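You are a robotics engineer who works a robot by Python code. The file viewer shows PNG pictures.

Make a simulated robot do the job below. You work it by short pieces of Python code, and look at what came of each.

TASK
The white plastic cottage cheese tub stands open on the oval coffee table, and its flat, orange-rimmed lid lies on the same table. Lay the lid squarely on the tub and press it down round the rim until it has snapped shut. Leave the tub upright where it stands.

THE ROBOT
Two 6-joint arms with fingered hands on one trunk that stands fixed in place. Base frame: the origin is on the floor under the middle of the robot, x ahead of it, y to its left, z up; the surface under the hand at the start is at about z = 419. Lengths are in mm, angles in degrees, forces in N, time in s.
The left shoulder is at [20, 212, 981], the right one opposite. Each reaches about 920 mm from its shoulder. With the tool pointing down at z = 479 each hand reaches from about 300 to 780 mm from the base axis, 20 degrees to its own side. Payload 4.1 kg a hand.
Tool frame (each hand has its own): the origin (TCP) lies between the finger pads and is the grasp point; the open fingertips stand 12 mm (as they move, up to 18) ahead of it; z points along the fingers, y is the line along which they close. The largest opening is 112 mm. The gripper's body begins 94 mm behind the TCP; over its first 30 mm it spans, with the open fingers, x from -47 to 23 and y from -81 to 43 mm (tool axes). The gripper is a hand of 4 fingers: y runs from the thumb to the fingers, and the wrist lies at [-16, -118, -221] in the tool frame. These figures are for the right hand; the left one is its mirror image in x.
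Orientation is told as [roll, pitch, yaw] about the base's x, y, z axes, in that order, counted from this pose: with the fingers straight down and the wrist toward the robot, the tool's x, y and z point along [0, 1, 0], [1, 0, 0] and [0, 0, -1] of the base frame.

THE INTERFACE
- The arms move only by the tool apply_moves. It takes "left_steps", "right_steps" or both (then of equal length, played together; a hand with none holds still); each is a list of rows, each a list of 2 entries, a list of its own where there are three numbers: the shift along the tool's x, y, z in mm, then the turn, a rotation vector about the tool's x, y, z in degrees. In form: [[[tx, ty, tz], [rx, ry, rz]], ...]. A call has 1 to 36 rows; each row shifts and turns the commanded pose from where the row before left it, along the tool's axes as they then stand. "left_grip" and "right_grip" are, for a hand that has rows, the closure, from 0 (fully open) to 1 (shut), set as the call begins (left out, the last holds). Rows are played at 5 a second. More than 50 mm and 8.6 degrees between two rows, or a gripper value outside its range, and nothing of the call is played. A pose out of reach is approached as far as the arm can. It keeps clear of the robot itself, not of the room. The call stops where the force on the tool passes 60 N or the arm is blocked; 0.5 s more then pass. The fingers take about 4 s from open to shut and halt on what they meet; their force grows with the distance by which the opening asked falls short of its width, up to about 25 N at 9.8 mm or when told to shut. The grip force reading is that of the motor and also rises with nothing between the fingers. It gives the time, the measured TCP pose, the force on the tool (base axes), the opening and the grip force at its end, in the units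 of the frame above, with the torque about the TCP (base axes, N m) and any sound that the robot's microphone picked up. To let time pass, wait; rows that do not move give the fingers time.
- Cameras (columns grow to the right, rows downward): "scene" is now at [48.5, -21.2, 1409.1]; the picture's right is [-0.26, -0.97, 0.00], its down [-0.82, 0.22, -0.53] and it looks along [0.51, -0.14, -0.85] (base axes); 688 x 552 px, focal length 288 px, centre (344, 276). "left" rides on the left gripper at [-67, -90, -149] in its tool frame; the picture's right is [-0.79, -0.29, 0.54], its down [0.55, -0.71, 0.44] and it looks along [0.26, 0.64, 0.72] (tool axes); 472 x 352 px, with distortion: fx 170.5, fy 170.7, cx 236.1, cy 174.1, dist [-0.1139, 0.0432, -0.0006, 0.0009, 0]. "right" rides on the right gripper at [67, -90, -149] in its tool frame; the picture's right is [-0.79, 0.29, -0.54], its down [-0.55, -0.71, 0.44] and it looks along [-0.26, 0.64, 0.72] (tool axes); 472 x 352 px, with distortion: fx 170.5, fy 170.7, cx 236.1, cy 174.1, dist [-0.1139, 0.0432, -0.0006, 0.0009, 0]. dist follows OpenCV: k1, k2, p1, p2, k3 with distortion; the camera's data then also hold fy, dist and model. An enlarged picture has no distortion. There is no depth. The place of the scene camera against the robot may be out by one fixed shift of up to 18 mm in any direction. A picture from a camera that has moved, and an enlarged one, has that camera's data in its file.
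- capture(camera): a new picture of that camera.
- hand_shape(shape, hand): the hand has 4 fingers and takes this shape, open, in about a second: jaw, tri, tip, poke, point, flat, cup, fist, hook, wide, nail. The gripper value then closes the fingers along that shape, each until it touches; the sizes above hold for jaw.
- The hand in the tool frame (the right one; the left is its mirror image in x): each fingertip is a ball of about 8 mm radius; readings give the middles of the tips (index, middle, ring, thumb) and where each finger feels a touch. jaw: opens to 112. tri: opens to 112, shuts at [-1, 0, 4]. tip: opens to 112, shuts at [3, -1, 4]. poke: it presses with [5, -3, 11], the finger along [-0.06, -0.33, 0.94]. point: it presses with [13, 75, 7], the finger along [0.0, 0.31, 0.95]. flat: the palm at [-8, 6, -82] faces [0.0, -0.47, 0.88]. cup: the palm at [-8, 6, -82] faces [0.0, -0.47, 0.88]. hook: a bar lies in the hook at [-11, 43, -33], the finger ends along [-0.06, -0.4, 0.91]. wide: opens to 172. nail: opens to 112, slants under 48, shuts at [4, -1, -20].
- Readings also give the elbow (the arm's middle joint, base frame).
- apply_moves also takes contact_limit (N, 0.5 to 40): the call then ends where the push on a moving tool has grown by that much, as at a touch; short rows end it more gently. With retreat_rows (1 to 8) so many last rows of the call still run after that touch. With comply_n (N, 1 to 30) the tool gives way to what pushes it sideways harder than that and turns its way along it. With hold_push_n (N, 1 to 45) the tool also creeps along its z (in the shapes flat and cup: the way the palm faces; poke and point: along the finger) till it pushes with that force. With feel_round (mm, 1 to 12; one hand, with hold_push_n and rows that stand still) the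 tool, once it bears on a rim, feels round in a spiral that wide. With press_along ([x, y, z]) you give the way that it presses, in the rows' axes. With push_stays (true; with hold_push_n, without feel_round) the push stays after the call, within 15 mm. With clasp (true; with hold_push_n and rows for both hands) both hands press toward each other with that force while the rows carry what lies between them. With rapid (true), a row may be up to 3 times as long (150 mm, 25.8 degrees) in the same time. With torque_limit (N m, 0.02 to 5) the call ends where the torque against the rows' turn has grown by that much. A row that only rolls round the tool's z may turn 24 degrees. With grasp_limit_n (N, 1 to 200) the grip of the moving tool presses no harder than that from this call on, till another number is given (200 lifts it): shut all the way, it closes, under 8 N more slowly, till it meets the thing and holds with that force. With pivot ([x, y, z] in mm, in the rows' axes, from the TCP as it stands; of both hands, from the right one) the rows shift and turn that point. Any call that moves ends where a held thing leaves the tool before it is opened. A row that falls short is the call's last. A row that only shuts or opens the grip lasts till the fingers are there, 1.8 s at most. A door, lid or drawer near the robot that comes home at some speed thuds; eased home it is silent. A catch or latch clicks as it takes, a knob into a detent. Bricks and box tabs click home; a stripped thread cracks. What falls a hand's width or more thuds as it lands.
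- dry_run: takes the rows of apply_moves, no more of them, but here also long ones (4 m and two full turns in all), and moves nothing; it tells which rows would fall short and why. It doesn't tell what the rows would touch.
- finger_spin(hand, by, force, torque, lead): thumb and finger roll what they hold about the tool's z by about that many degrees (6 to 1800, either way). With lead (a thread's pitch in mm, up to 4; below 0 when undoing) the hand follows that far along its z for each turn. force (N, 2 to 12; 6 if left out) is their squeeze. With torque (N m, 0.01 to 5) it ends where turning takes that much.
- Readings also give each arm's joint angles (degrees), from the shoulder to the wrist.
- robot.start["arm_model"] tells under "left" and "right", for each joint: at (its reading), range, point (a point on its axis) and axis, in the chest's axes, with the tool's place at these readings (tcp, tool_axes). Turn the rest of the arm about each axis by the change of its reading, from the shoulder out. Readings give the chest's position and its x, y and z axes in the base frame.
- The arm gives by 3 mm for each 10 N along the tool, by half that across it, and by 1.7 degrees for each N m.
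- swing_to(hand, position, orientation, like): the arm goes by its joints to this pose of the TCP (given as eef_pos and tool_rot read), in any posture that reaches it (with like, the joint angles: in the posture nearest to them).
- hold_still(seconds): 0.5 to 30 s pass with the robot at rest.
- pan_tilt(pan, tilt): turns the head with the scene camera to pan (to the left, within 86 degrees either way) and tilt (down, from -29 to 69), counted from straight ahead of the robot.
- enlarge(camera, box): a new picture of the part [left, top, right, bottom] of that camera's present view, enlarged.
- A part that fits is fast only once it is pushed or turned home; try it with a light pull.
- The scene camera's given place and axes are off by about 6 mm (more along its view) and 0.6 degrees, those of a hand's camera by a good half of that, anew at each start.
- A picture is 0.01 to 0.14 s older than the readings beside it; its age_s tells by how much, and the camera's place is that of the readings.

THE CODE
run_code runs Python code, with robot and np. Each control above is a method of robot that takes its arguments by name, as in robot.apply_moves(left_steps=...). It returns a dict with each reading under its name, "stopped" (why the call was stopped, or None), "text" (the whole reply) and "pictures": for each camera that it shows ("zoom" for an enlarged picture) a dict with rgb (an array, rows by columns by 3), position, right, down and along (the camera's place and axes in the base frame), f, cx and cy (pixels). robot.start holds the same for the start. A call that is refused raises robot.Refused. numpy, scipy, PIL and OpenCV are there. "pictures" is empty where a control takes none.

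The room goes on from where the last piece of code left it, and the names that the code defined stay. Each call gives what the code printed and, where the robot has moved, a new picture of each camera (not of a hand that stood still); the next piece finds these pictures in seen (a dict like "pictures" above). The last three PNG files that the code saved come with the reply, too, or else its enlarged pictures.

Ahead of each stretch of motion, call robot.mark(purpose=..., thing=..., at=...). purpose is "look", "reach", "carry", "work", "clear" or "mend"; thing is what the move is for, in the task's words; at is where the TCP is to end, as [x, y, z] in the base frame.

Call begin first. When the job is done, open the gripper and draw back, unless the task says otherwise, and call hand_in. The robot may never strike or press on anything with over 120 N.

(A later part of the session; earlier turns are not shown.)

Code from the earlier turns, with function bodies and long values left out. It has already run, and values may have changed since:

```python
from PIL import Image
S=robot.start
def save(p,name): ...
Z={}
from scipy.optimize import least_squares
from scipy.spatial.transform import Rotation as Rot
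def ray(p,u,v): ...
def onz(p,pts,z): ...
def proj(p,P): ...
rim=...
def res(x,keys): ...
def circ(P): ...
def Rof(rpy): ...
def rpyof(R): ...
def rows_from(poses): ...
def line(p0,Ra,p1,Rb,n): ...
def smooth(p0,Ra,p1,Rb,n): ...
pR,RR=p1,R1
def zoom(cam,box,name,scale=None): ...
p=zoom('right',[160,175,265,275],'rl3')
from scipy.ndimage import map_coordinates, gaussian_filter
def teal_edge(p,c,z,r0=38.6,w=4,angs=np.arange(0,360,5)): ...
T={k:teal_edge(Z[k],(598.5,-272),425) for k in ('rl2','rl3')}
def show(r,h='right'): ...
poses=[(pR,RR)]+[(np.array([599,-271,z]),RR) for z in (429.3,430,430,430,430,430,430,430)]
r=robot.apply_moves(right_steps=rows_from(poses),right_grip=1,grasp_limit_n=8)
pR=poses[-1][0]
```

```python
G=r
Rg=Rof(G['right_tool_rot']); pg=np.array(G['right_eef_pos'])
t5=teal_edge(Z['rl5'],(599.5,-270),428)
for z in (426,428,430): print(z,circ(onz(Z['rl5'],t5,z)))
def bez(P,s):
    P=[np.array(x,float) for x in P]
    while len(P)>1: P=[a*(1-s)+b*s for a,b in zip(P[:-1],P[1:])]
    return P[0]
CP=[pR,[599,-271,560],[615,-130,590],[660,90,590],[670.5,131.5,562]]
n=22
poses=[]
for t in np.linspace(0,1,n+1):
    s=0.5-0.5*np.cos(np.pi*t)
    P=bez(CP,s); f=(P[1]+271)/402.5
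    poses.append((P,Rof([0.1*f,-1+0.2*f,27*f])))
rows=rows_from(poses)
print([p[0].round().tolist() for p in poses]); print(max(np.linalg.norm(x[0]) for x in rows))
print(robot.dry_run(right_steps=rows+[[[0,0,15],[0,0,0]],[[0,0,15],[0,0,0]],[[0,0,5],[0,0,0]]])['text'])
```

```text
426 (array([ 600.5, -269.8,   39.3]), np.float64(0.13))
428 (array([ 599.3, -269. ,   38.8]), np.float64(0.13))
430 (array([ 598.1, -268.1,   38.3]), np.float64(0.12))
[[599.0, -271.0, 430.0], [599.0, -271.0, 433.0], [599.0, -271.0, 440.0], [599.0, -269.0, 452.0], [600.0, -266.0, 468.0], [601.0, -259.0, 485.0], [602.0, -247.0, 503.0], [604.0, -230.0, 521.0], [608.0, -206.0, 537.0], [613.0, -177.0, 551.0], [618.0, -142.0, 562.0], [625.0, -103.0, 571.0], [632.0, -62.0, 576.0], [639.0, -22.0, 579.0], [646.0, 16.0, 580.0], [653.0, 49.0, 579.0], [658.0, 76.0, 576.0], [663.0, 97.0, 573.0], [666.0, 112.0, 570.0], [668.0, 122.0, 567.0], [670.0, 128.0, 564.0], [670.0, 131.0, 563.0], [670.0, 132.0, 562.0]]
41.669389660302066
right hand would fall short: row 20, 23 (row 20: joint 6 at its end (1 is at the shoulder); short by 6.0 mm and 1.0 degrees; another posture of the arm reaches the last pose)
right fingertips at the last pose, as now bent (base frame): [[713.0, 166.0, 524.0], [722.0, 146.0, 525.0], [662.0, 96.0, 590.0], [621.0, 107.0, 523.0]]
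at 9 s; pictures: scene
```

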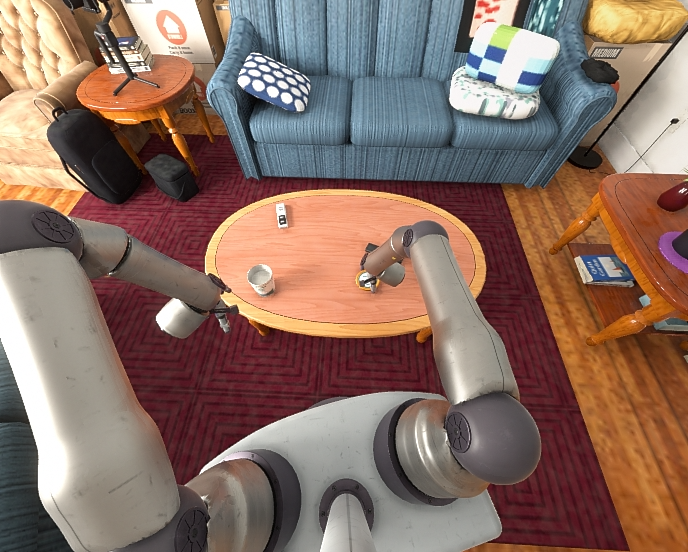

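```python
AM=S['arm_model'];CH=np.array(S['chest position'])
def fk(h,q,pts=False):
    m=AM[h];R=np.eye(3);t=np.zeros(3);out=[]
    for i in range(7):
        a=np.array(m['axis'][i]);p=np.array(m['point'][i])
        out.append(R@p+t+CH)
        if np.linalg.norm(a)<.5: continue
        Ri=Rot.from_rotvec(a/np.linalg.norm(a)*np.radians(q[i]-m['at'][i])).as_matrix()
        t=t+R@(p-Ri@p);R=R@Ri
    P=R@np.array(m['tcp'])+t+CH;RT=R@np.array(m['tool_axes']).T
    return (P,RT,np.array(out)) if pts else (P,RT)
idx=[0,1,3,4,5,6]
def ik(h,P,R,q0):
    def f(x):
        q=np.zeros(7);q[idx]=x;p,r=fk(h,q)
        return np.r_[p-P,Rot.from_matrix(r@R.T).as_rotvec()*300,(x-np.array(q0)[idx])*1e-3]
    s=least_squares(f,np.array(q0,float)[idx]);q=np.zeros(7);q[idx]=s.x
    return q,np.linalg.norm(s.fun[:6])
qG=np.array(G['right_joint angles']);print(fk('right',qG)[0])
def trace(h,poses,q0,every=3):
    q=q0;Q=[]
    for i,(P,R) in enumerate(poses):
        q,e=ik(h,P,R,q);Q.append(q)
        if every and (i%every==0 or i==len(poses)-1): print('  ',i,np.round(P),rpyof(R).round(),q[idx].round(),round(e,1))
    return np.array(Q)
def carry(yaw,n=22):
    poses=[]
    for t in np.linspace(0,1,n+1):
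        s=0.5-0.5*np.cos(np.pi*t)
        P=bez(CP,s); f=(P[1]+271)/402.5
        poses.append((P,Rof([0.1*f,-1+0.2*f,yaw*f])))
    return poses
for yaw in (10,20,27,35,42):
    ps=carry(yaw);ps+=[(ps[-1][0]-[0,0,d],ps[-1][1]) for d in (10,20,30,35)]
    print(yaw);trace('right',ps,qG)
```

```text
[ 600.2213632  -271.49041298  430.96663515]
10
   0 [ 599. -271.  430.] [ 0. -1.  0.] [ 15.  89.  71.  16. -23. -39.] 0.0
   3 [ 599. -269.  452.] [ 0. -1.  0.] [ 14.  85.  75.  17. -23. -39.] 0.0
   6 [ 602. -247.  503.] [ 0. -1.  1.] [ 10.  79.  82.  23. -24. -42.] 0.0
   9 [ 613. -177.  551.] [ 0. -1.  2.] [  1.  75.  83.  38. -22. -52.] 0.0
   12 [632. -62. 576.] [ 0. -1.  5.] [ -9.  78.  71.  70. -19. -78.] 0.0
   15 [653.  49. 579.] [ 0. -1.  8.] [ -15.   87.   53.  104.  -20. -111.] 0.0
   18 [666. 112. 570.] [ 0. -1. 10.] [ -18.   97.   35.  124.  -25. -132.] 0.0
   21 [670. 131. 563.] [ 0. -1. 10.] [ -18.  102.   25.  131.  -28. -140.] 0.0
   24 [670. 132. 542.] [ 0. -1. 10.] [ -17.  107.   17.  135.  -29. -145.] 0.0
   26 [670. 132. 527.] [ 0. -1. 10.] [ -16.  114.    5.  142.  -33. -153.] 0.7
20
   0 [ 599. -271.  430.] [ 0. -1.  0.] [ 15.  89.  71.  16. -23. -39.] 0.0
   3 [ 599. -269.  452.] [ 0. -1.  0.] [ 14.  85.  75.  17. -23. -39.] 0.0
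   6 [ 602. -247.  503.] [ 0. -1.  1.] [ 10.  79.  82.  22. -24. -41.] 0.0
   9 [ 613. -177.  551.] [ 0. -1.  5.] [  1.  75.  83.  35. -21. -51.] 0.0
   12 [632. -62. 576.] [ 0. -1. 10.] [ -8.  78.  72.  67. -15. -81.] 0.0
   15 [653.  49. 579.] [ 0. -1. 16.] [ -12.   87.   54.  111.  -15. -126.] 0.0
   18 [666. 112. 570.] [ 0. -1. 19.] [ -15.   96.   38.  134.  -19. -150.] 0.0
   21 [670. 131. 563.] [ 0. -1. 20.] [ -15.  101.   29.  142.  -21. -159.] 0.0
   24 [670. 132. 542.] [ 0. -1. 20.] [ -15.  105.   22.  146.  -23. -163.] 0.0
   26 [670. 132. 527.] [ 0. -1. 20.] [ -14.  110.   15.  150.  -25. -168.] 0.0
27
   0 [ 599. -271.  430.] [ 0. -1.  0.] [ 15.  89.  71.  16. -23. -39.] 0.0
   3 [ 599. -269.  452.] [ 0. -1.  0.] [ 14.  85.  75.  17. -23. -39.] 0.0
   6 [ 602. -247.  503.] [ 0. -1.  2.] [ 10.  79.  82.  21. -23. -41.] 0.0
   9 [ 613. -177.  551.] [ 0. -1.  6.] [  2.  75.  84.  33. -20. -50.] 0.0
   12 [632. -62. 576.] [ 0. -1. 14.] [ -7.  78.  71.  66. -13. -83.] 0.0
   15 [653.  49. 579.] [ 0. -1. 21.] [ -10.   86.   54.  121.  -11. -142.] 0.0
   18 [666. 112. 570.] [ 0. -1. 26.] [ -13.   95.   39.  147.  -15. -169.] 0.0
   21 [670. 131. 563.] [ 0. -1. 27.] [ -13.  100.   31.  154.  -18. -177.] 0.0
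   24 [670. 132. 542.] [ 0. -1. 27.] [ -13.  105.   24.  158.  -20. -181.] 0.0
   26 [670. 132. 527.] [ 0. -1. 27.] [ -12.  110.   17.  161.  -22. -186.] 0.0
35
   0 [ 599. -271.  430.] [ 0. -1.  0.] [ 15.  89.  71.  16. -23. -39.] 0.0
   3 [ 599. -269.  452.] [ 0. -1.  0.] [ 14.  85.  75.  17. -23. -39.] 0.0
   6 [ 602. -247.  503.] [ 0. -1.  2.] [ 10.  79.  82.  21. -23. -41.] 0.0
   9 [ 613. -177.  551.] [ 0. -1.  8.] [  2.  75.  84.  30. -20. -48.] 0.0
   12 [632. -62. 576.] [ 0. -1. 18.] [ -6.  78.  71.  67.  -9. -89.] 0.0
   15 [653.  49. 579.] [ 0. -1. 28.] [  -7.   86.   56.  141.   -6. -169.] 0.0
   18 [666. 112. 570.] [ 0. -1. 33.] [ -10.   95.   42.  167.  -12. -196.] 0.0
   21 [670. 131. 563.] [ 0. -1. 35.] [ -11.  100.   33.  172.  -17. -202.] 0.0
   24 [670. 132. 542.] [ 0. -1. 35.] [ -11.  105.   25.  174.  -19. -205.] 0.0
   26 [670. 132. 527.] [ 0. -1. 35.] [ -10.  113.   12.  176.  -25. -207.] 0.4
42
   0 [ 599. -271.  430.] [ 0. -1.  0.] [ 15.  89.  71.  16. -23. -39.] 0.0
   3 [ 599. -269.  452.] [ 0. -1.  0.] [ 14.  85.  75.  17. -23. -39.] 0.0
   6 [ 602. -247.  503.] [ 0. -1.  2.] [ 10.  79.  82.  20. -23. -41.] 0.0
   9 [ 613. -177.  551.] [ 0. -1. 10.] [  2.  75.  84.  27. -19. -47.] 0.0
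   12 [632. -62. 576.] [ 0. -1. 22.] [  -4.   78.   69.   75.   -6. -101.] 0.0
   15 [653.  49. 579.] [ 0. -1. 33.] [  -5.   86.   64.  178.    0. -212.] 1.1
   18 [666. 112. 570.] [ 0. -1. 40.] [  -9.   95.   45.  187.  -11. -222.] 0.0
   21 [670. 131. 563.] [ 0. -1. 42.] [ -10.  101.   32.  186.  -19. -222.] 0.0
   24 [670. 132. 542.] [ 0. -1. 42.] [ -10.  108.   19.  185.  -24. -221.] 0.0
   26 [670. 132. 527.] [ 0. -1. 42.] [  -9.  112.   15.  186.  -25. -223.] 3.8
at 9 s; pictures: none, as the robot has not moved
```

```python
pL=np.array(S['left_eef_pos']);RL=Rof([0,0,0]);qL=np.array(S['left_joint angles'])
pL1=np.array([612,290,572.]);RL1=Rof([0,-15,-30])
lp=smooth(pL,RL,pL1,RL1,16);lp+=[lp[-1]]*6
Q=trace('left',lp,qL,every=4)
cam=pL1+RL1@np.array([-67,-90,-149]);pc=dict(S['pictures']['left']);pc.update(position=cam,right=RL1@[-.79,-.29,.54],down=RL1@[.55,-.71,.44],along=RL1@[.26,.64,.72])
print(cam,proj(pc,[[670,131,525],[670,131,420],[640,95,525],[700,165,525]]))
rp=carry(17)
ex=[[[0,0,15],[0,0,0]],[[0,0,10],[0,0,0]],[[0,0,8],[0,0,0]]];zero=[[0,0,0],[0,0,0]]
print(robot.dry_run(right_steps=rows_from(rp)+ex,left_steps=rows_from(lp)+[zero]*3)['text'])
for yaw in (-45,-30,-15,0):
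    for P in ([712,131,538],[628,131,538],[670,89,538],[670,173,538]):
        q,e=ik('left',np.array(P),Rof([0,-19,yaw]),Q[-1]);print(yaw,P,q[idx].round(),round(e,1))
```

```text
0 [484. 220. 655.] [0. 0. 0.] [  0.  54. 123.  26. -39. -33.] 0.0
   4 [503. 230. 643.] [-0. -2. -4.] [  4.  55. 121.  16. -38. -32.] 0.0
   8 [548. 255. 613.] [ -1.  -7. -15.] [ 12.  60. 114.  -8. -37. -26.] 0.0
   12 [593. 280. 584.] [ -1. -13. -26.] [ 21.  66. 103. -36. -34. -16.] 0.0
   16 [612. 290. 572.] [ -0. -15. -30.] [ 24.  69.  97. -49. -34.  -9.] 0.0
   20 [612. 290. 572.] [ -0. -15. -30.] [ 24.  69.  97. -49. -34.  -9.] 0.0
   22 [612. 290. 572.] [ -0. -15. -30.] [ 24.  69.  97. -49. -34.  -9.] 0.0
[469.81609633 294.72497899 692.62923406] [[293.55874447 134.50601258]
 [314.71657198 172.63119856]
 [319.86615475 119.51745723]
 [270.17525593 147.40523861]]
every row is in reach
left fingertips at the last pose, as now bent (base frame): [[661.0, 249.0, 584.0], [673.0, 268.0, 584.0], [684.0, 288.0, 588.0], [560.0, 321.0, 553.0]]
right fingertips at the last pose, as now bent (base frame): [[719.0, 158.0, 526.0], [724.0, 137.0, 527.0], [655.0, 98.0, 592.0], [618.0, 116.0, 525.0]]
-45 [712, 131, 538] [ 14.  89.  62. -80. -30.  22.] 0.0
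-45 [628, 131, 538] [ 13.  80.  89. -54. -37.  -8.] 0.0
-45 [670, 89, 538] [  8.  85.  78. -56. -32.   0.] 0.0
-45 [670, 173, 538] [ 18.  83.  76. -73. -33.   9.] 0.0
-30 [712, 131, 538] [  7.  87.  71. -37. -28.  -5.] 0.0
-30 [628, 131, 538] [  8.  80.  93. -26. -42. -20.] 0.0
-30 [670, 89, 538] [  2.  85.  81. -23. -35. -16.] 0.0
-30 [670, 173, 538] [ 12.  81.  83. -37. -35. -11.] 0.0
-15 [712, 131, 538] [  2.  87.  70.  -4. -30. -23.] 0.0
-15 [628, 131, 538] [  2.  82.  93.  -3. -48. -24.] 0.0
-15 [670, 89, 538] [ -3.  86.  80.   3. -39. -25.] 0.0
-15 [670, 173, 538] [  6.  82.  84.  -9. -39. -22.] 0.0
0 [712, 131, 538] [ -3.  89.  65.  25. -34. -36.] 0.0
0 [628, 131, 538] [ -4.  84.  90.  18. -53. -26.] 0.0
0 [670, 89, 538] [ -8.  88.  75.  26. -43. -32.] 0.0
0 [670, 173, 538] [  1.  84.  81.  14. -44. -28.] 0.0
at 9 s; pictures: scene
```

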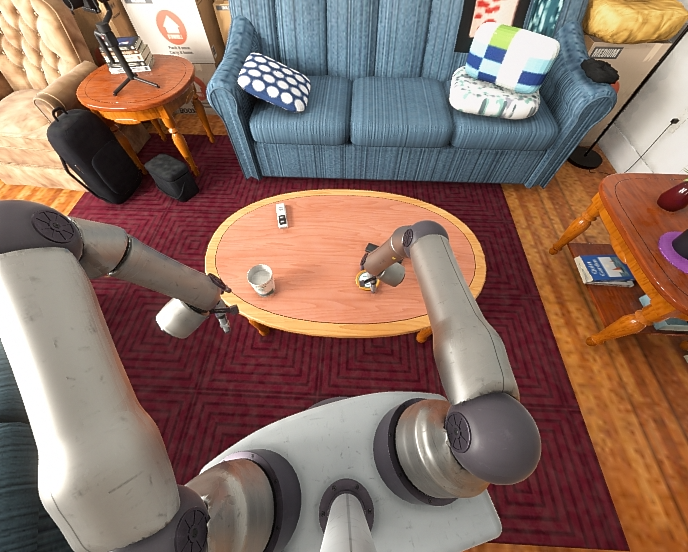

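```python
robot.mark(purpose='carry',thing='orange-rimmed lid',at=[670,131,533])
r=robot.apply_moves(right_steps=rows_from(rp),left_steps=rows_from(lp)); print(r['stopped']);print(r['text']);H=r
pR,RR=rp[-1];pL,RL=lp[-1]
zoom('right',[140,150,300,305],'rh');zoom('scene',[230,245,305,305],'sh');zoom('left',[245,90,355,190],'lh');
```

```text
None
t: 14.0
left_eef_pos: [612.7, 289.2, 571.8]
left_tool_rot: [-0.2, -15.0, -30.1]
left_force: [0.1, -0.2, -0.2]
left_moment: [0.02, 0.0, 0.0]
left_opening: 111.4
left_finger_force: 0.1
left_shape: jaw
left_fingertips: [[-11.7, 63.5, 3.7], [11.0, 63.7, 3.4], [33.2, 64.6, -0.5], [-0.1, -63.8, 2.5]]
left_joint angles: [23.9, 69.1, 0.0, 96.1, -50.0, -33.7, -8.7]
left_elbow: [349.6, 382.4, 1022.1]
right_eef_pos: [671.1, 132.1, 563.2]
right_tool_rot: [0.2, -0.6, 17.1]
right_force: [0.5, 0.8, -1.4]
right_moment: [-0.01, -0.01, -0.01]
right_opening: 91.7
right_finger_force: 7.9
right_shape: tri
right_fingertips: [[11.0, 53.7, 5.0], [-10.8, 52.2, 4.4], [-28.3, -23.7, -63.1], [-0.8, -54.8, 3.2]]
right_touch: [[10.4, 48.4, 4.2], [-10.1, 46.5, 4.3], -, [1.4, -49.0, 2.4]]
right_joint angles: [-16.1, 101.3, 0.0, 26.8, 139.9, -23.6, -154.2]
right_elbow: [363.4, -82.4, 910.4]
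left joints allow a turn about the tool's z of: [70.0, -180.0]
right joints allow a turn about the tool's z of: [20.0, 0.0]
chest position: [1.0, -0.4, 980.0]
chest axes: [[1.0, 0.0, 0.0], [0.0, 1.0, 0.0], [0.0, 0.0, 1.0]]
head pan, tilt: [-15.1, 58.2]
at 14 s; pictures: scene, right, left, rh.png, sh.png, lh.png
```

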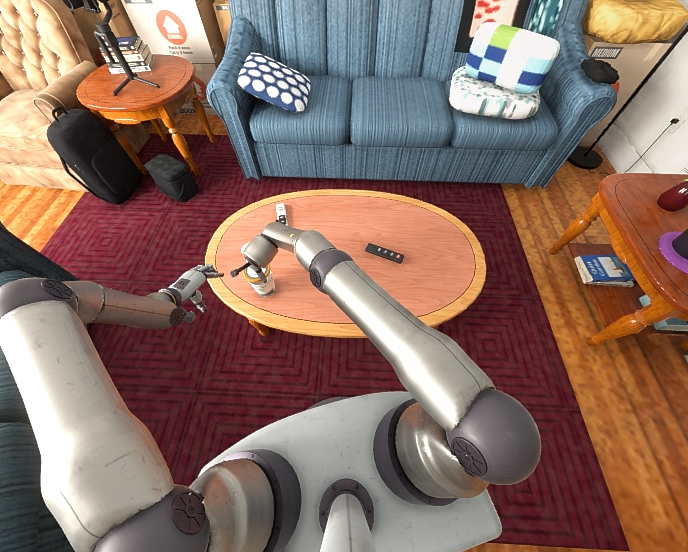

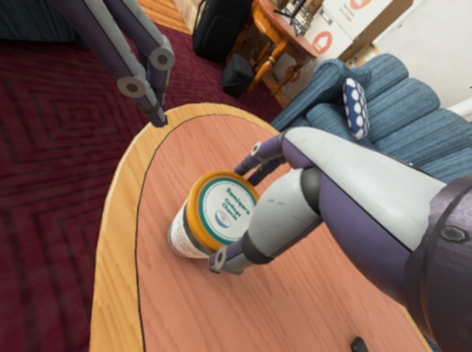

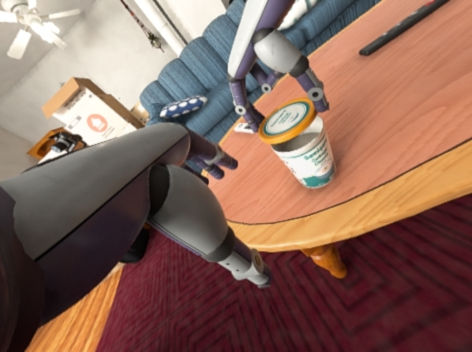

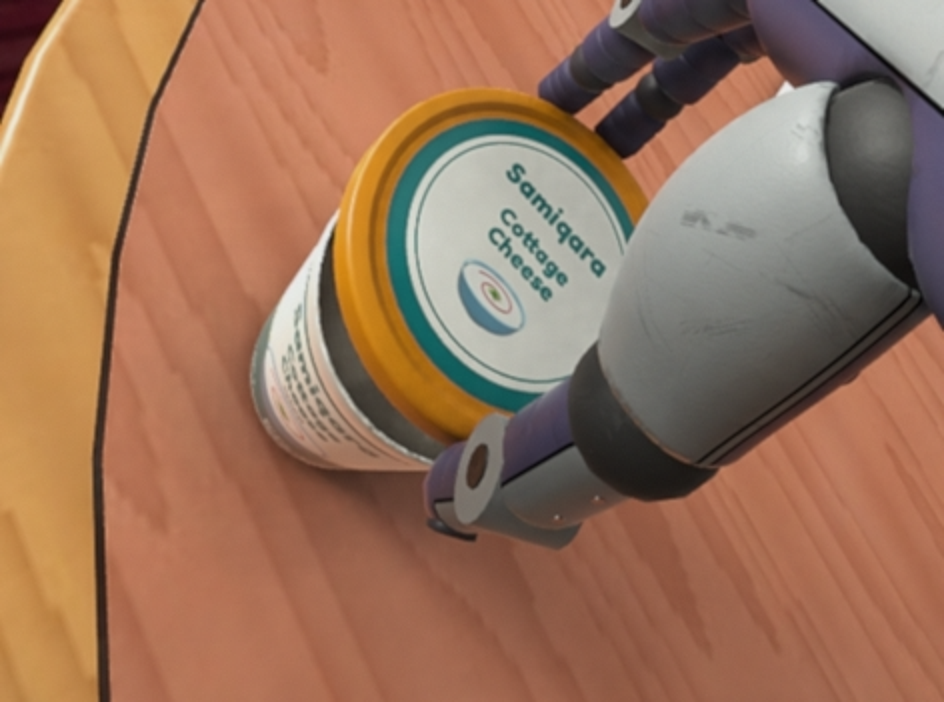

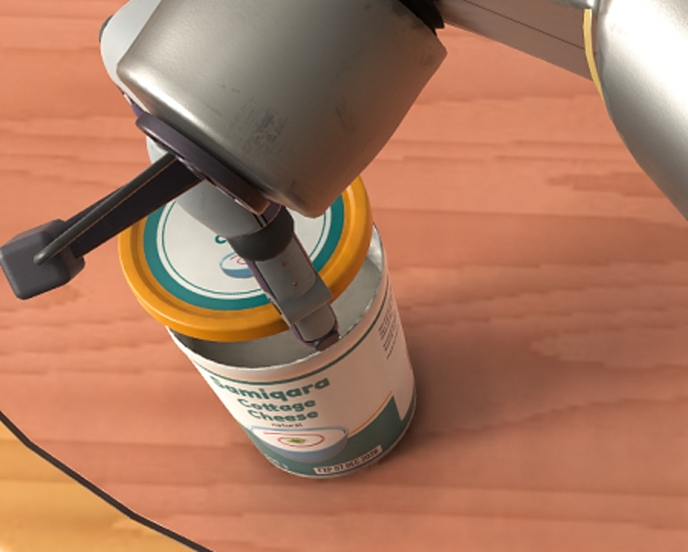

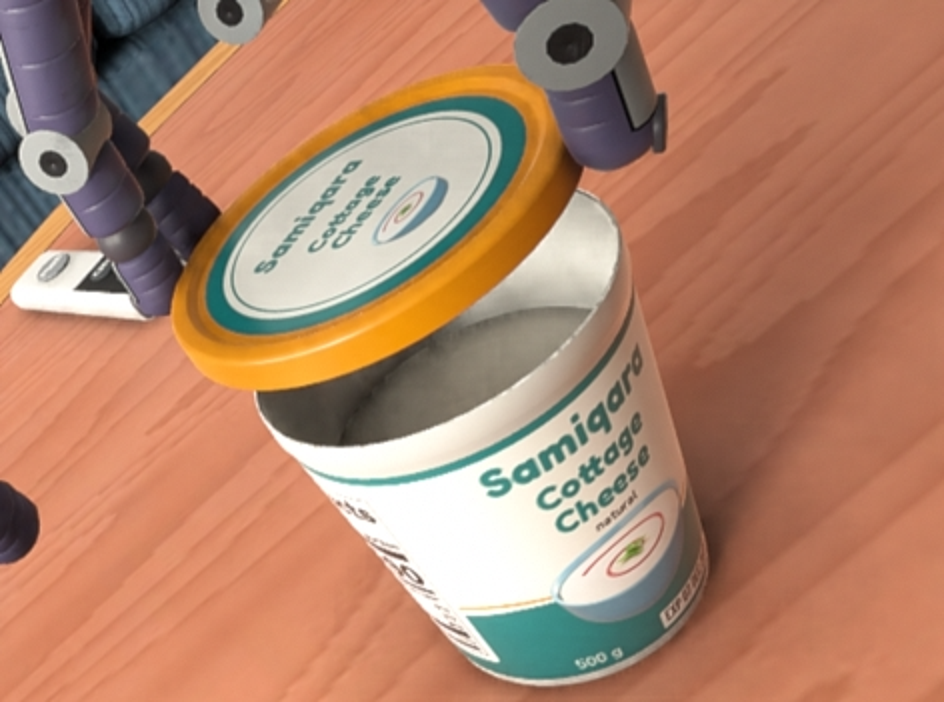

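```python
def teal2(p,c,z,r0=38.7,w=3.5,angs=np.arange(0,360,4)):
    im=p['rgb'].astype(float); g=gaussian_filter(im[...,0]-im[...,2],0.6)
    pts=[]
    for a in np.radians(angs):
        rr=np.linspace(r0-w,r0+w,141)
        uv=proj(p,np.stack([c[0]+rr*np.cos(a),c[1]+rr*np.sin(a),np.full_like(rr,z)],1))
        if uv.min()<1 or uv[:,0].max()>im.shape[1]-2 or uv[:,1].max()>im.shape[0]-2: continue
        v=map_coordinates(g,[uv[:,1]-.5,uv[:,0]-.5],order=1)
        i0=np.argmin(v)
        if v[i0]>-30 or v[i0:].max()<90: continue
        th=(v[i0]+min(v[i0:].max(),140))/2
        j=i0+np.argmax(v[i0:]>th)
        pts.append(uv[j])
    return np.array(pts)
TT={}
for k in ('rh','sh','lh'):
    c=(671,133)
    for it in range(3):
        TT[k]=teal2(Z[k],c,560,w=5 if it==0 else 3); cc=circ(onz(Z[k],TT[k],560)); c=cc[0][:2]
    print(k,len(TT[k]),cc)
zoom('left',[265,108,335,160],'lh2');zoom('right',[176,195,226,262],'rh2');zoom('scene',[243,265,278,292],'sh2');
```

```text
rh 58 (array([673.2, 134. ,  39. ]), np.float64(0.11))
sh 43 (array([663.3, 131.2,  38. ]), np.float64(0.05))
lh 73 (array([671.5, 129.3,  39.6]), np.float64(0.23))
at 14 s; pictures: lh2.png, rh2.png, sh2.png
```

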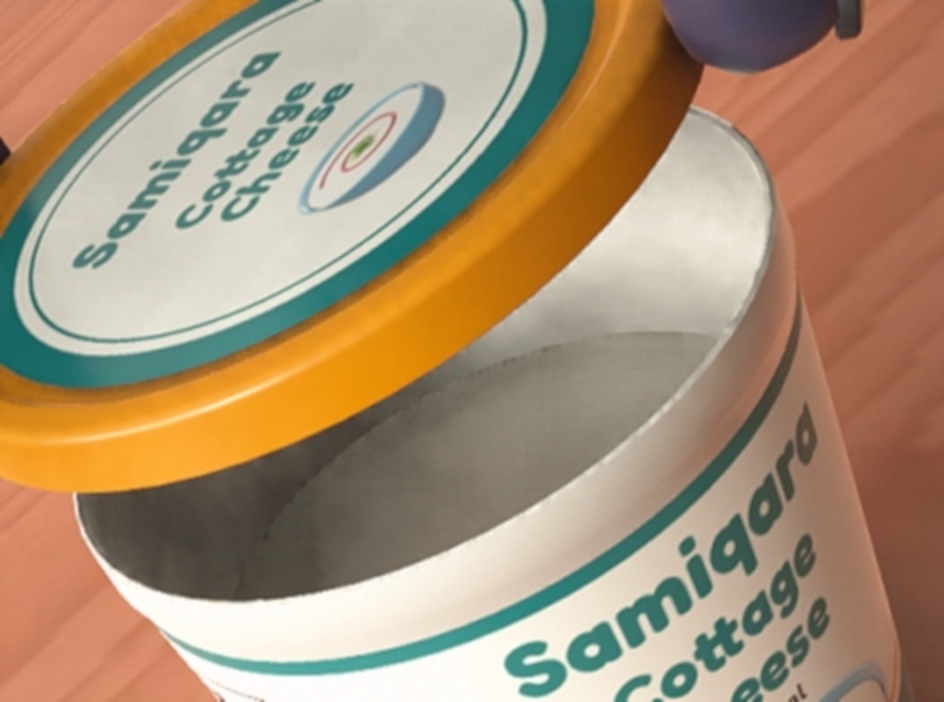

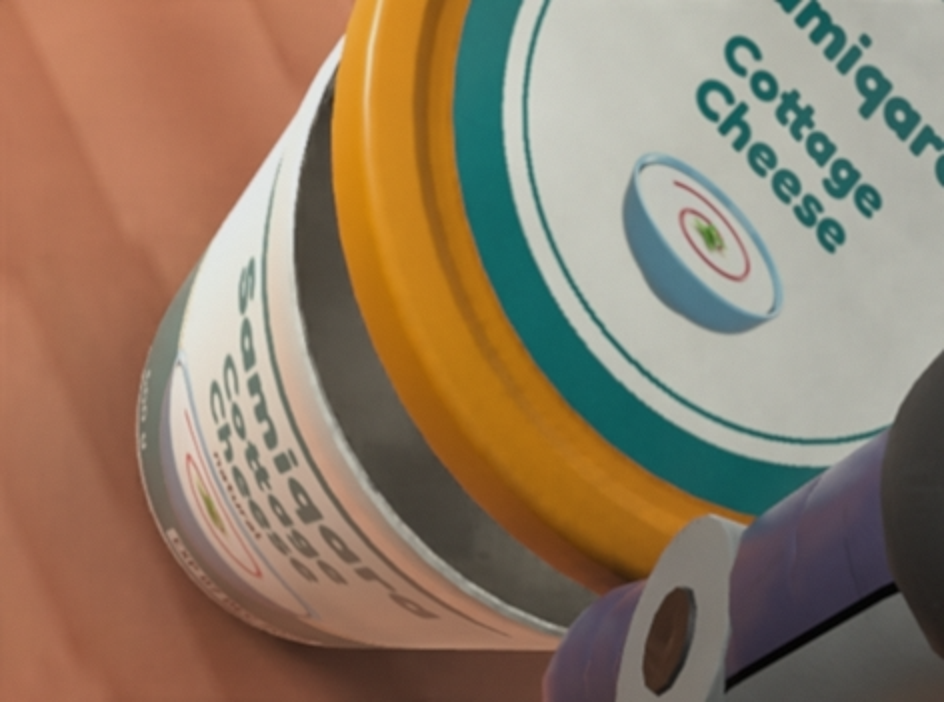

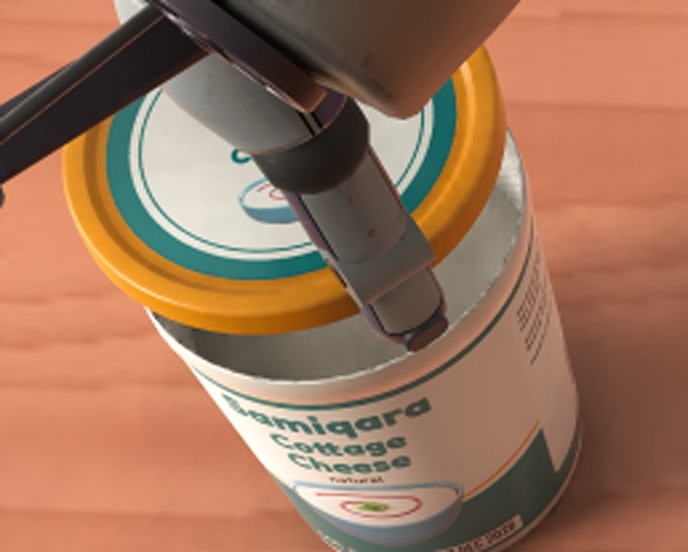

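```python
rin={'lh2':np.array([(79,503),(92,540),(125,572),(170,592),(240,601),(320,592),(400,569),(480,536),(560,490),(630,435),(690,371),(735,307),(763,245),(769,200),(757,156),(725,122),(697,109)])/2,
'rh2':np.array([(334,75),(314,118),(300,175),(295,240),(298,300),(312,362),(338,428),(372,483),(415,535),(465,578),(520,611),(560,627)])/2,
'sh2':np.array([(158,322),(182,346),(215,365),(255,377),(300,381),(345,376),(390,363),(455,322),(490,285),(513,245),(523,205),(520,165)])}
lbot={'lh2':np.array([(10,482),(75,492),(150,487),(230,467),(310,437),(390,397),(460,352),(530,297),(590,240),(640,183),(680,123),(700,80)])/2,
'rh2':np.array([(332,120),(332,180),(341,250),(360,320),(391,388),(432,452),(480,507),(535,555),(595,592)])/2}
obs=[]
for k in TT: obs.append((k,k[0],'teal',TT[k]))
for k in rin: obs.append((k,k[0],'rin',rin[k]))
for k in lbot: obs.append((k,k[0],'lbot',lbot[k]))
obs.append(('st','s','rout',rim['st']));obs.append(('rt','R','rout',rim['rt']));obs.append(('lt','L','rout',rim['lt']))
cams='rslRL';sig={'r':.5,'s':8,'l':3,'R':3.5,'L':4}
def circ_res(p,sh,pts,c,n,rad):
    n=n/np.linalg.norm(n);a=np.cross([0,1,0],n);a/=np.linalg.norm(a);b=np.cross(n,a)
    th=np.linspace(0,2*np.pi,721);C=c+rad*(np.cos(th)[:,None]*a+np.sin(th)[:,None]*b)
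    uv=proj(p,C-sh);D=pts[:,None]-uv[None,:-1];j=np.argmin((D**2).sum(2),1)
    t=uv[j+1]-uv[j];t/=np.linalg.norm(t,axis=1)[:,None];d=pts-uv[j]
    return (d[:,0]*t[:,1]-d[:,1]*t[:,0])*((c-p['position'])@p['along'])/p['f']
def F(x,det=False):
    ct=x[:3];ri=x[3];cl=x[4:7];n=np.array([x[7],x[8],1]);rt,rb,hb,ro=x[9:13];out=[]
    sh={c:x[13+3*i:16+3*i] for i,c in enumerate(cams)}
    for k,c,ty,pts in obs:
        a={'teal':(cl,n,rt),'rin':(ct,np.array([0,0,1.]),ri),'rout':(ct,np.array([0,0,1.]),ro),'lbot':(cl-hb*n,n,rb)}[ty]
        e=circ_res(Z[k],sh[c],pts,*a)
        if det: print(k,ty,e.std().round(2),e.mean().round(2))
        out+=list(e/(0.4 if ty=='rout' else 0.25))
    for c in cams: out+=list(sh[c]/sig[c])
    return np.array(out)
x0=np.r_[670,131,526,45,672,133,560,0,0,38.8,49,9,45.7,np.zeros(15)]
s=least_squares(F,x0,loss='soft_l1',x_scale='jac');X=s.x;sd=np.sqrt(np.diag(np.linalg.inv(s.jac.T@s.jac)))
np.set_printoptions(suppress=True,precision=3)
print(X[:13]);print(sd[:13]);print(X[13:].reshape(-1,3));F(X,True)
print('tilt deg',np.degrees(X[7:9]),'offset lid-tub',X[4:7]-X[11]*np.array([X[7],X[8],1])-X[:3])
```

```text
[669.873 132.443 530.223  44.245 671.469 134.487 562.257   0.009  -0.
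  38.516  48.241   7.192  44.939]
[1.146 0.593 1.777 0.405 1.162 0.582 1.503 0.002 0.001 0.349 0.466 0.216
 0.397]
[[-0.18  -0.045  0.03 ]
 [ 0.504  1.328 13.138]
 [ 6.6   -0.358 -2.142]
 [ 0.327  2.759  3.225]
 [ 5.822  0.599 -1.823]]
rh teal 0.1 -0.01
sh teal 0.03 0.02
lh teal 0.06 0.0
lh2 rin 0.21 0.01
rh2 rin 0.18 0.06
sh2 rin 0.12 -0.04
lh2 lbot 0.19 0.04
rh2 lbot 0.18 -0.04
st rout 0.39 0.02
rt rout 0.27 -0.03
lt rout 0.32 -0.03
tilt deg [ 0.501 -0.019] offset lid-tub [ 1.533  2.047 24.843]
at 14 s; pictures: none, as the robot has not moved
```

```python
Rn=Rot.from_euler('y',-0.45,degrees=True).as_matrix()@RR
ps=smooth(pR,RR,np.array([669.1,129.6,541.5]),Rn,5)
r=robot.apply_moves(right_steps=rows_from(ps),contact_limit=4); show(r); pR,RR=ps[-1]
zoom('right',[150,155,280,290],'rh3');zoom('left',[255,100,345,175],'lh3');
```

```text
t 15.4 stopped None
   right_eef_pos: [667.5, 130.0, 542.9]
   right_tool_rot: [-0.1, -1.0, 17.1]
   right_force: [0.4, -0.5, -0.2]
   right_moment: [-0.02, -0.02, 0.03]
   right_opening: 91.5
   right_finger_force: 8.0
   right_shape: tri
   right_fingertips: [[11.0, 53.7, 5.0], [-10.8, 52.2, 4.4], [-28.3, -23.7, -63.1], [-0.8, -54.8, 3.2]]
   right_touch: [[9.9, 48.1, 4.2], [-10.7, 45.7, 4.6], -, [1.5, -49.4, 3.3]]
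   right_joint angles: [-15.5, 104.7, 0.0, 23.3, 139.7, -23.1, -154.8]
   right_elbow: [357.2, -78.3, 891.5]
   right joints allow a turn about the tool's z of: [20.0, 0.0]
at 15 s; pictures: scene, right, rh3.png, lh3.png
```

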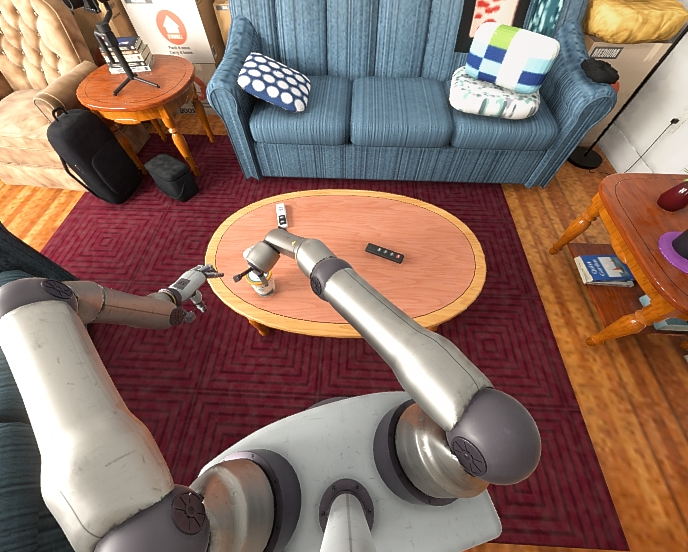

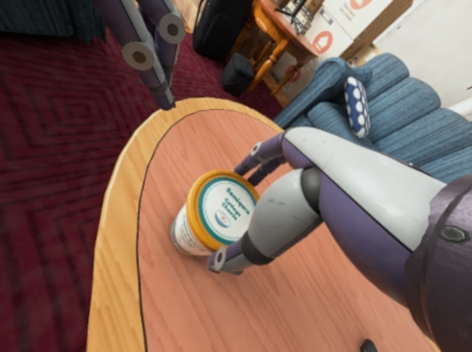

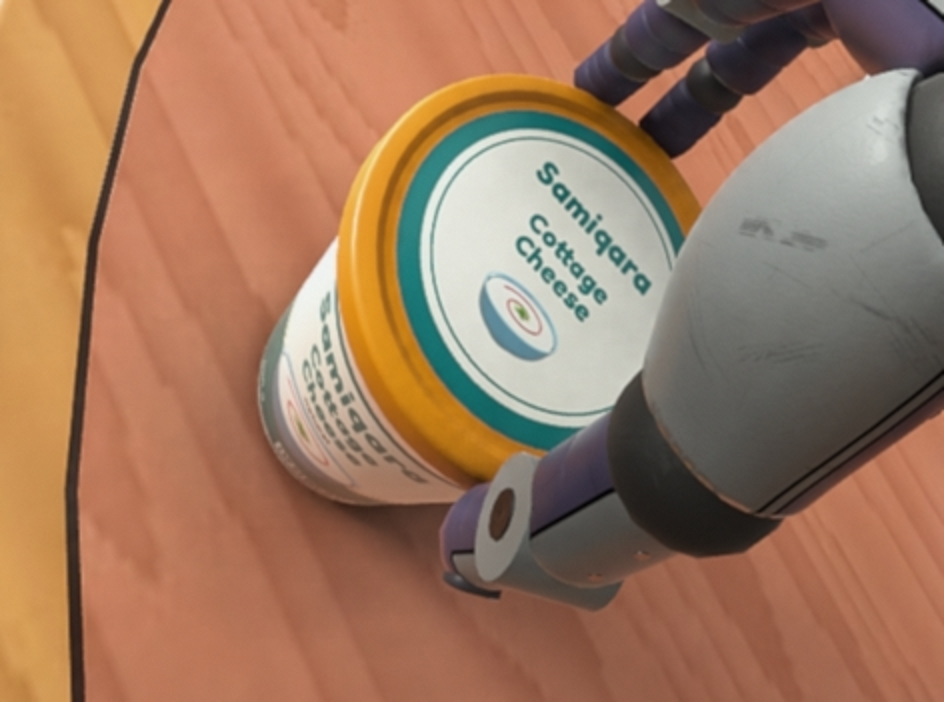

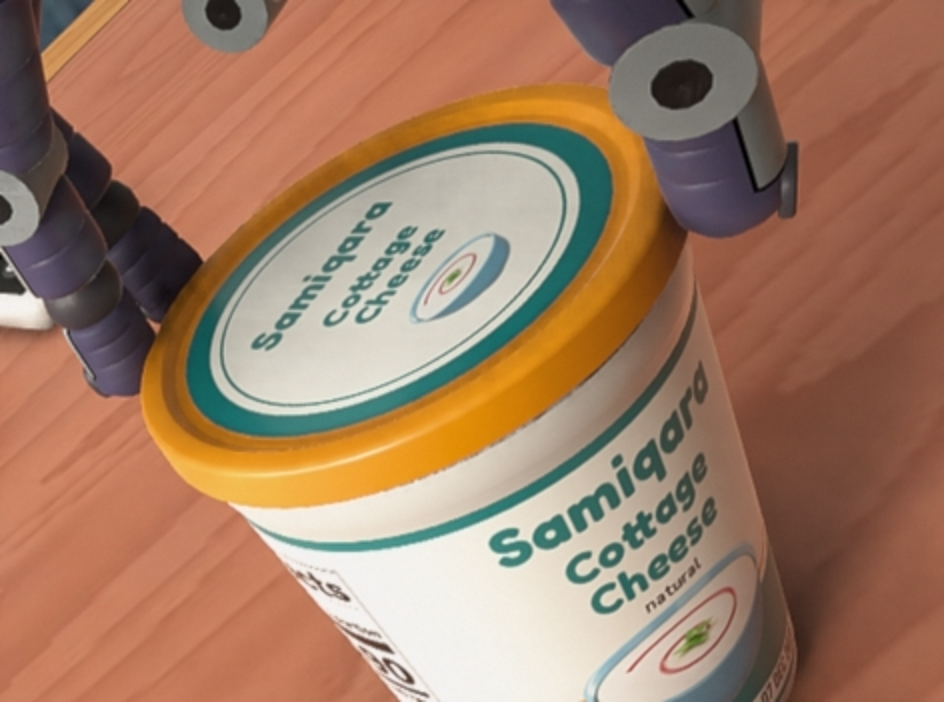

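```python
SH={c:X[13+3*i:16+3*i] for i,c in enumerate(cams)};TUB=X[:3].copy();RT=X[9];HB=X[11]
def lidfit(keys,z0,c0=(669,132)):
    D={}
    for k in keys:
        c=np.array(c0)-SH[k[0]][:2];z=z0-SH[k[0]][2]
        for it in range(3):
            t=teal2(Z[k],c,z,w=5 if it==0 else 3);c=circ(onz(Z[k],t,z))[0][:2]
        D[k]=t
    f=lambda x:np.concatenate([circ_res(Z[k],SH[k[0]],D[k],x[:3],np.array([x[3],x[4],1]),RT) for k in keys])/0.15
    s=least_squares(f,[*c0,z0,0,0],loss='soft_l1',x_scale='jac')
    print(keys,'centre-tub',s.x[:3]-TUB,'bottom gap',round(s.x[2]-HB-TUB[2],2),'tilt',np.degrees(s.x[3:]),'rms',(s.fun.std()*.15).round(2),[len(D[k]) for k in keys]);return s.x
zoom('scene',[230,245,305,305],'sh3')
lidfit(['lh3','sh3'],542);lidfit(['rh3'],542);lidfit(['lh3','sh3','rh3'],542);
```

```text
['lh3', 'sh3'] centre-tub [-0.496  1.423 10.9  ] bottom gap 3.71 tilt [0.014 0.086] rms 0.08 [78, 37]
['rh3'] centre-tub [-1.248  0.183 10.382] bottom gap 3.19 tilt [0.087 0.662] rms 0.04 [60]
['lh3', 'sh3', 'rh3'] centre-tub [-0.687  1.28  10.724] bottom gap 3.53 tilt [0.496 0.199] rms 0.53 [78, 37, 60]
at 15 s; pictures: sh3.png
```

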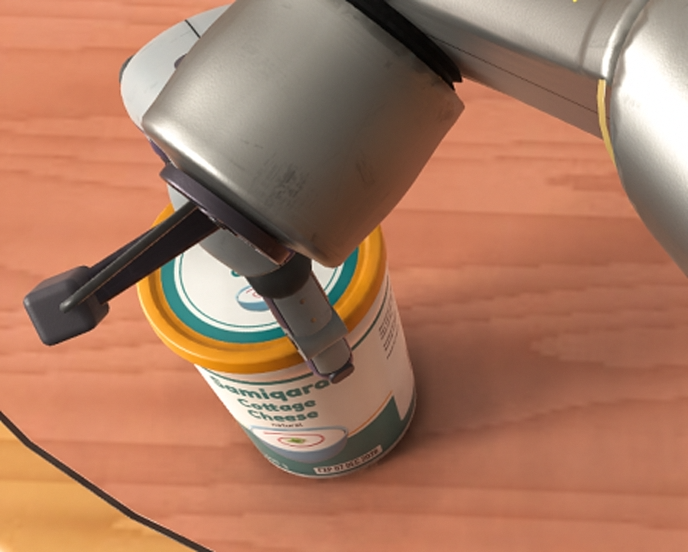

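```python
ps=[(pR,RR)]+[(np.array([669.7,128.5,z]),RR) for z in (539.5,538,536.5,535,533.5,532.5,531.5,530.5,529.5,528.5,527.5,526.5)]
r=robot.apply_moves(right_steps=rows_from(ps),contact_limit=5); show(r); pR,RR=ps[-1]
zoom('left',[255,100,345,175],'lh4');zoom('scene',[230,245,305,305],'sh4')
lidfit(['lh4','sh4'],r['right_eef_pos'][2]-1.5);
```

```text
t 17.9 stopped stopped in row 10 (right hand): the force on the tool changed by as much as was asked; the commanded pose now lies on the row's line, as far along as the tool got
   right_eef_pos: [670.5, 129.9, 535.0]
   right_tool_rot: [-0.1, -1.3, 17.1]
   right_force: [-0.3, -0.7, 1.7]
   right_moment: [0.0, 0.02, -0.01]
   right_opening: 90.8
   right_finger_force: 7.7
   right_shape: tri
   right_fingertips: [[10.8, 53.2, 5.4], [-10.8, 52.2, 4.4], [-28.3, -23.7, -63.1], [-0.8, -54.8, 3.2]]
   right_touch: [[10.0, 48.8, 2.7], [-9.8, 46.0, 3.0], -, [0.7, -48.6, 1.6]]
   right_joint angles: [-14.9, 106.9, 0.0, 19.9, 141.7, -23.5, -157.4]
   right_elbow: [355.3, -79.4, 876.6]
   right joints allow a turn about the tool's z of: [10.0, 0.0]
   stopped in row 10 (right hand): the force on the tool changed by as much as was asked; the commanded pose now lies on the row's line, as far along as the tool got
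['lh4', 'sh4'] centre-tub [0.962 0.35  2.583] bottom gap -4.61 tilt [-0.007 -0.121] rms 0.14 [90, 35]
at 18 s; pictures: scene, right, lh4.png, sh4.png
```

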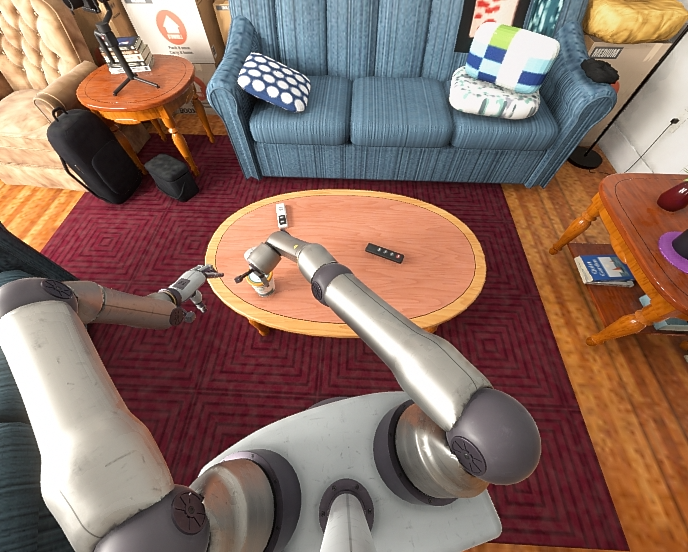

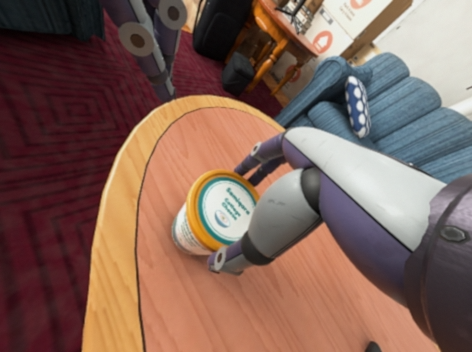

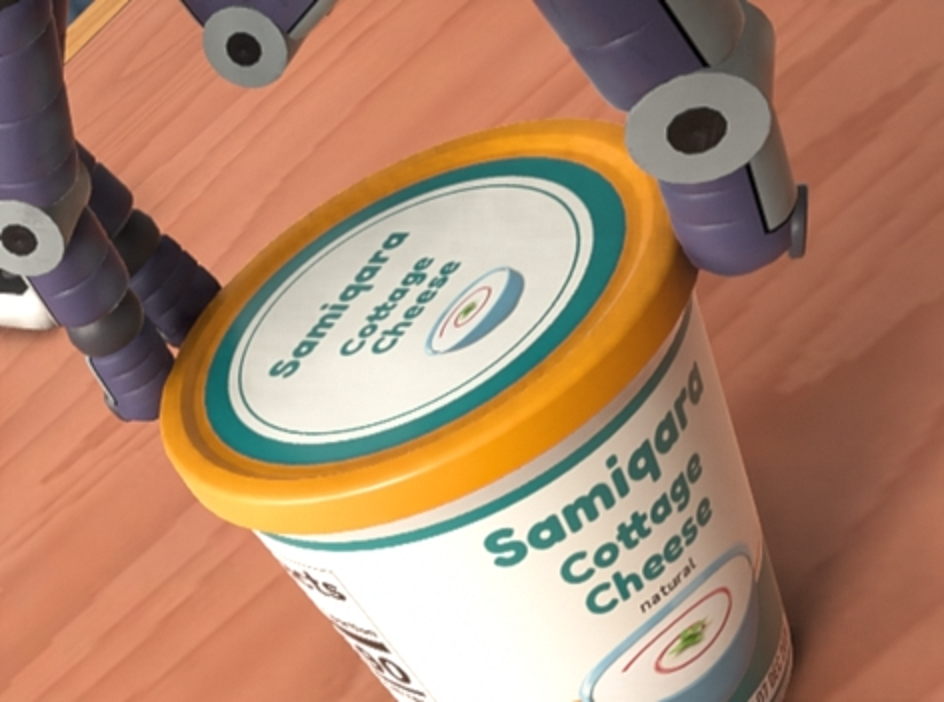

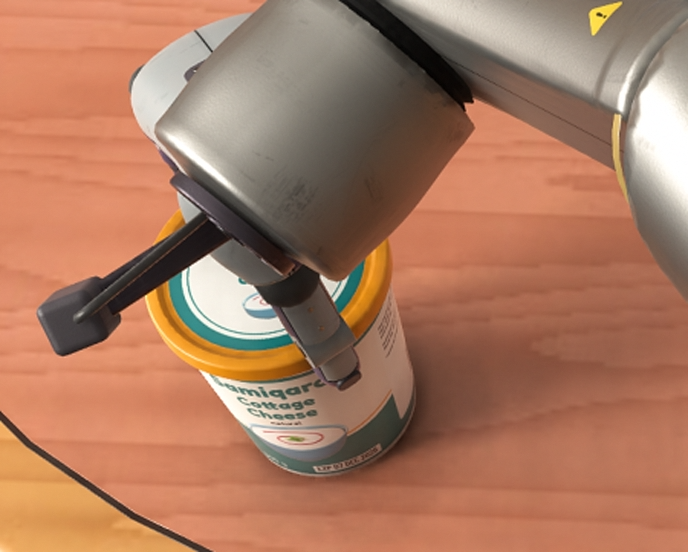

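```python
P0=r;qR=np.array(r['right_joint angles'])
C=np.array([670.3,131.0])
for rpy in ([0,-19,0],[0,-19,8],[0,-24,0],[0,-24,8],[4,-22,0],[8,-22,0],[8,-20,-8]):
    R=Rof(rpy);print(rpy,'finger',R@[-.06,-.33,.94])
    for a in (28,118,208,298):
        tip=np.r_[C+42*np.array([np.cos(np.radians(a)),np.sin(np.radians(a))]),526]
        q,e=ik('right',tip-R@[5,-3,11],R,[-15,100,0,45,100,-25,-110]);print('   ',a,q[idx].round(),round(e,1))
```

```text
[0, -19, 0] finger [-0.006 -0.06  -0.996]
    28 [ -23.  119.    1.  104.  -30. -109.] 8.3
    118 [-30. 108.  31.  78. -37. -72.] 0.0
    208 [-28. 100.  55.  58. -41. -49.] 0.0
    298 [-22. 103.  37.  67. -32. -67.] 0.0
[0, -19, 8] finger [ 0.002 -0.06  -0.996]
    28 [ -20.  118.    1.  110.  -22. -121.] 0.0
    118 [-29. 105.  39.  66. -31. -65.] 0.0
    208 [-27.  98.  60.  45. -38. -43.] 0.0
    298 [-21. 101.  43.  55. -27. -60.] 0.0
[0, -24, 0] finger [ 0.081 -0.06  -0.993]
    28 [-24. 120.   0.  92. -30. -97.] 4.5
    118 [-32. 109.  34.  67. -41. -61.] 0.0
    208 [-29. 101.  57.  51. -47. -41.] 0.0
    298 [-24. 105.  41.  56. -38. -54.] 0.0
[0, -24, 8] finger [ 0.088 -0.048 -0.993]
    28 [-23. 114.  15.  75. -24. -83.] 0.0
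    118 [-30. 106.  42.  54. -37. -52.] 0.0
    208 [-27.  99.  63.  38. -46. -35.] 0.0
    298 [-22. 102.  48.  41. -35. -46.] 0.0
[4, -22, 0] finger [ 0.047  0.006 -0.997]
    28 [-23. 118.   5.  93. -26. -96.] 0.0
    118 [-30. 107.  38.  64. -37. -55.] 0.0
    208 [-28. 100.  60.  47. -44. -36.] 0.0
    298 [-22. 103.  44.  52. -34. -49.] 0.0
[8, -22, 0] finger [ 0.046  0.071 -0.994]
    28 [-23. 113.  16.  78. -24. -77.] 0.0
    118 [-30. 105.  43.  56. -36. -45.] 0.0
    208 [-26.  99.  63.  39. -44. -28.] 0.0
    298 [-21. 102.  48.  44. -33. -39.] 0.0
[8, -20, -8] finger [ 0.021  0.069 -0.995]
    28 [-23. 119.   0. 100. -30. -96.] 4.0
    118 [-30. 108.  35.  72. -38. -57.] 0.0
    208 [-28. 100.  57.  54. -44. -36.] 0.0
    298 [-23. 103.  41.  61. -35. -51.] 0.0
at 18 s; pictures: none, as the robot has not moved
```

```python
pR=np.array([669.7,128.5,534.])
pE=np.array([600,-70,585.]);RE=Rof([0,-14,20])
CPc=[pR,[669,128,600],[655,80,600],pE];n=14
rv=Rot.from_matrix(RR.T@RE).as_rotvec()
ps=[(pR,RR)]*3
for t in np.linspace(0,1,n+1):
    s=0.5-0.5*np.cos(np.pi*t);P=bez(CPc,s);f=(pR[1]-P[1])/(pR[1]-pE[1])
    ps.append((P,RR@Rot.from_rotvec(rv*f).as_matrix()))
Q=trace('right',ps,qR,every=2)
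d=robot.dry_run(right_steps=rows_from(ps));print(d['text'])
if d['text'].startswith('every row') and np.abs(Q[:,5]).min()>8:
    robot.mark(purpose='clear',thing='orange-rimmed lid',at=pE.tolist())
    r=robot.apply_moves(right_steps=rows_from(ps),right_grip=0);show(r);pR,RR=ps[-1]
    zoom('left',[255,100,345,175],'lh5');zoom('scene',[230,250,295,302],'sh5')
    L0=lidfit(['lh5','sh5'],533)
    u=proj(r['pictures']['right'],[670,131,505])[0];RB=[int(u[0]-52),int(u[1]-42),int(u[0]+52),int(u[1]+42)];zoom('right',RB,'r5')
```

```text
0 [670. 128. 534.] [-0. -1. 17.] [ -15.  106.   21.  140.  -23. -156.] 0.0
   2 [670. 128. 534.] [-0. -1. 17.] [ -15.  106.   21.  140.  -23. -156.] 0.0
   4 [670. 128. 536.] [-0. -1. 17.] [ -15.  106.   22.  140.  -23. -155.] 0.0
   6 [669. 127. 553.] [-0. -1. 17.] [ -16.  101.   29.  136.  -22. -150.] 0.0
   8 [665. 115. 575.] [-0. -2. 17.] [ -16.   95.   39.  127.  -19. -141.] 0.0
   10 [655.  85. 590.] [ 0. -4. 18.] [ -16.   88.   52.  105.  -15. -119.] 0.0
   12 [637.  34. 593.] [ 0. -7. 18.] [-18.  82.  71.  50. -18. -62.] 0.0
   14 [617. -24. 589.] [  0. -11.  19.] [-13.  78.  90.  17. -32. -33.] 0.0
   16 [602. -64. 586.] [  0. -14.  20.] [ -8.  76.  99.   7. -41. -27.] 0.0
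   17 [600. -70. 585.] [  0. -14.  20.] [ -8.  76. 100.   5. -42. -27.] 0.0
every row is in reach
right fingertips at the last pose, as now bent (base frame): [[646.0, -42.0, 592.0], [652.0, -63.0, 593.0], [574.0, -109.0, 640.0], [551.0, -88.0, 568.0]]
t 23.5 stopped None
   right_eef_pos: [599.6, -69.3, 584.7]
   right_tool_rot: [-0.1, -13.9, 19.8]
   right_force: [0.4, 0.5, 0.7]
   right_moment: [0.0, 0.0, -0.01]
   right_opening: 105.8
   right_finger_force: 0.1
   right_shape: tri
   right_fingertips: [[11.7, 63.2, 4.6], [-11.7, 63.9, 4.1], [-27.0, -20.7, -46.3], [0.0, -63.7, 1.8]]
   right_joint angles: [-7.4, 75.8, 0.0, 99.4, 5.3, -42.3, -26.7]
   right_elbow: [384.9, -186.0, 1048.2]
   right joints allow a turn about the tool's z of: [150.0, -50.0]
   heard: snap
['lh5', 'sh5'] centre-tub [0.792 0.186 2.522] bottom gap -4.67 tilt [ 0.015 -0.069] rms 0.13 [90, 90]
Traceback (most recent call last):
  File "code19", line 17, in <module>
    u=proj(r['pictures']['right'],[670,131,505])[0];RB=[int(u[0]-52),int(u[1]-42),int(u[0]+52),int(u[1]+42)];zoom('right',RB,'r5')
           ~~~~~~~~~~~~~^^^^^^^^^
KeyError: 'right'
at 24 s; pictures: scene, right, lh5.png, sh5.png
```

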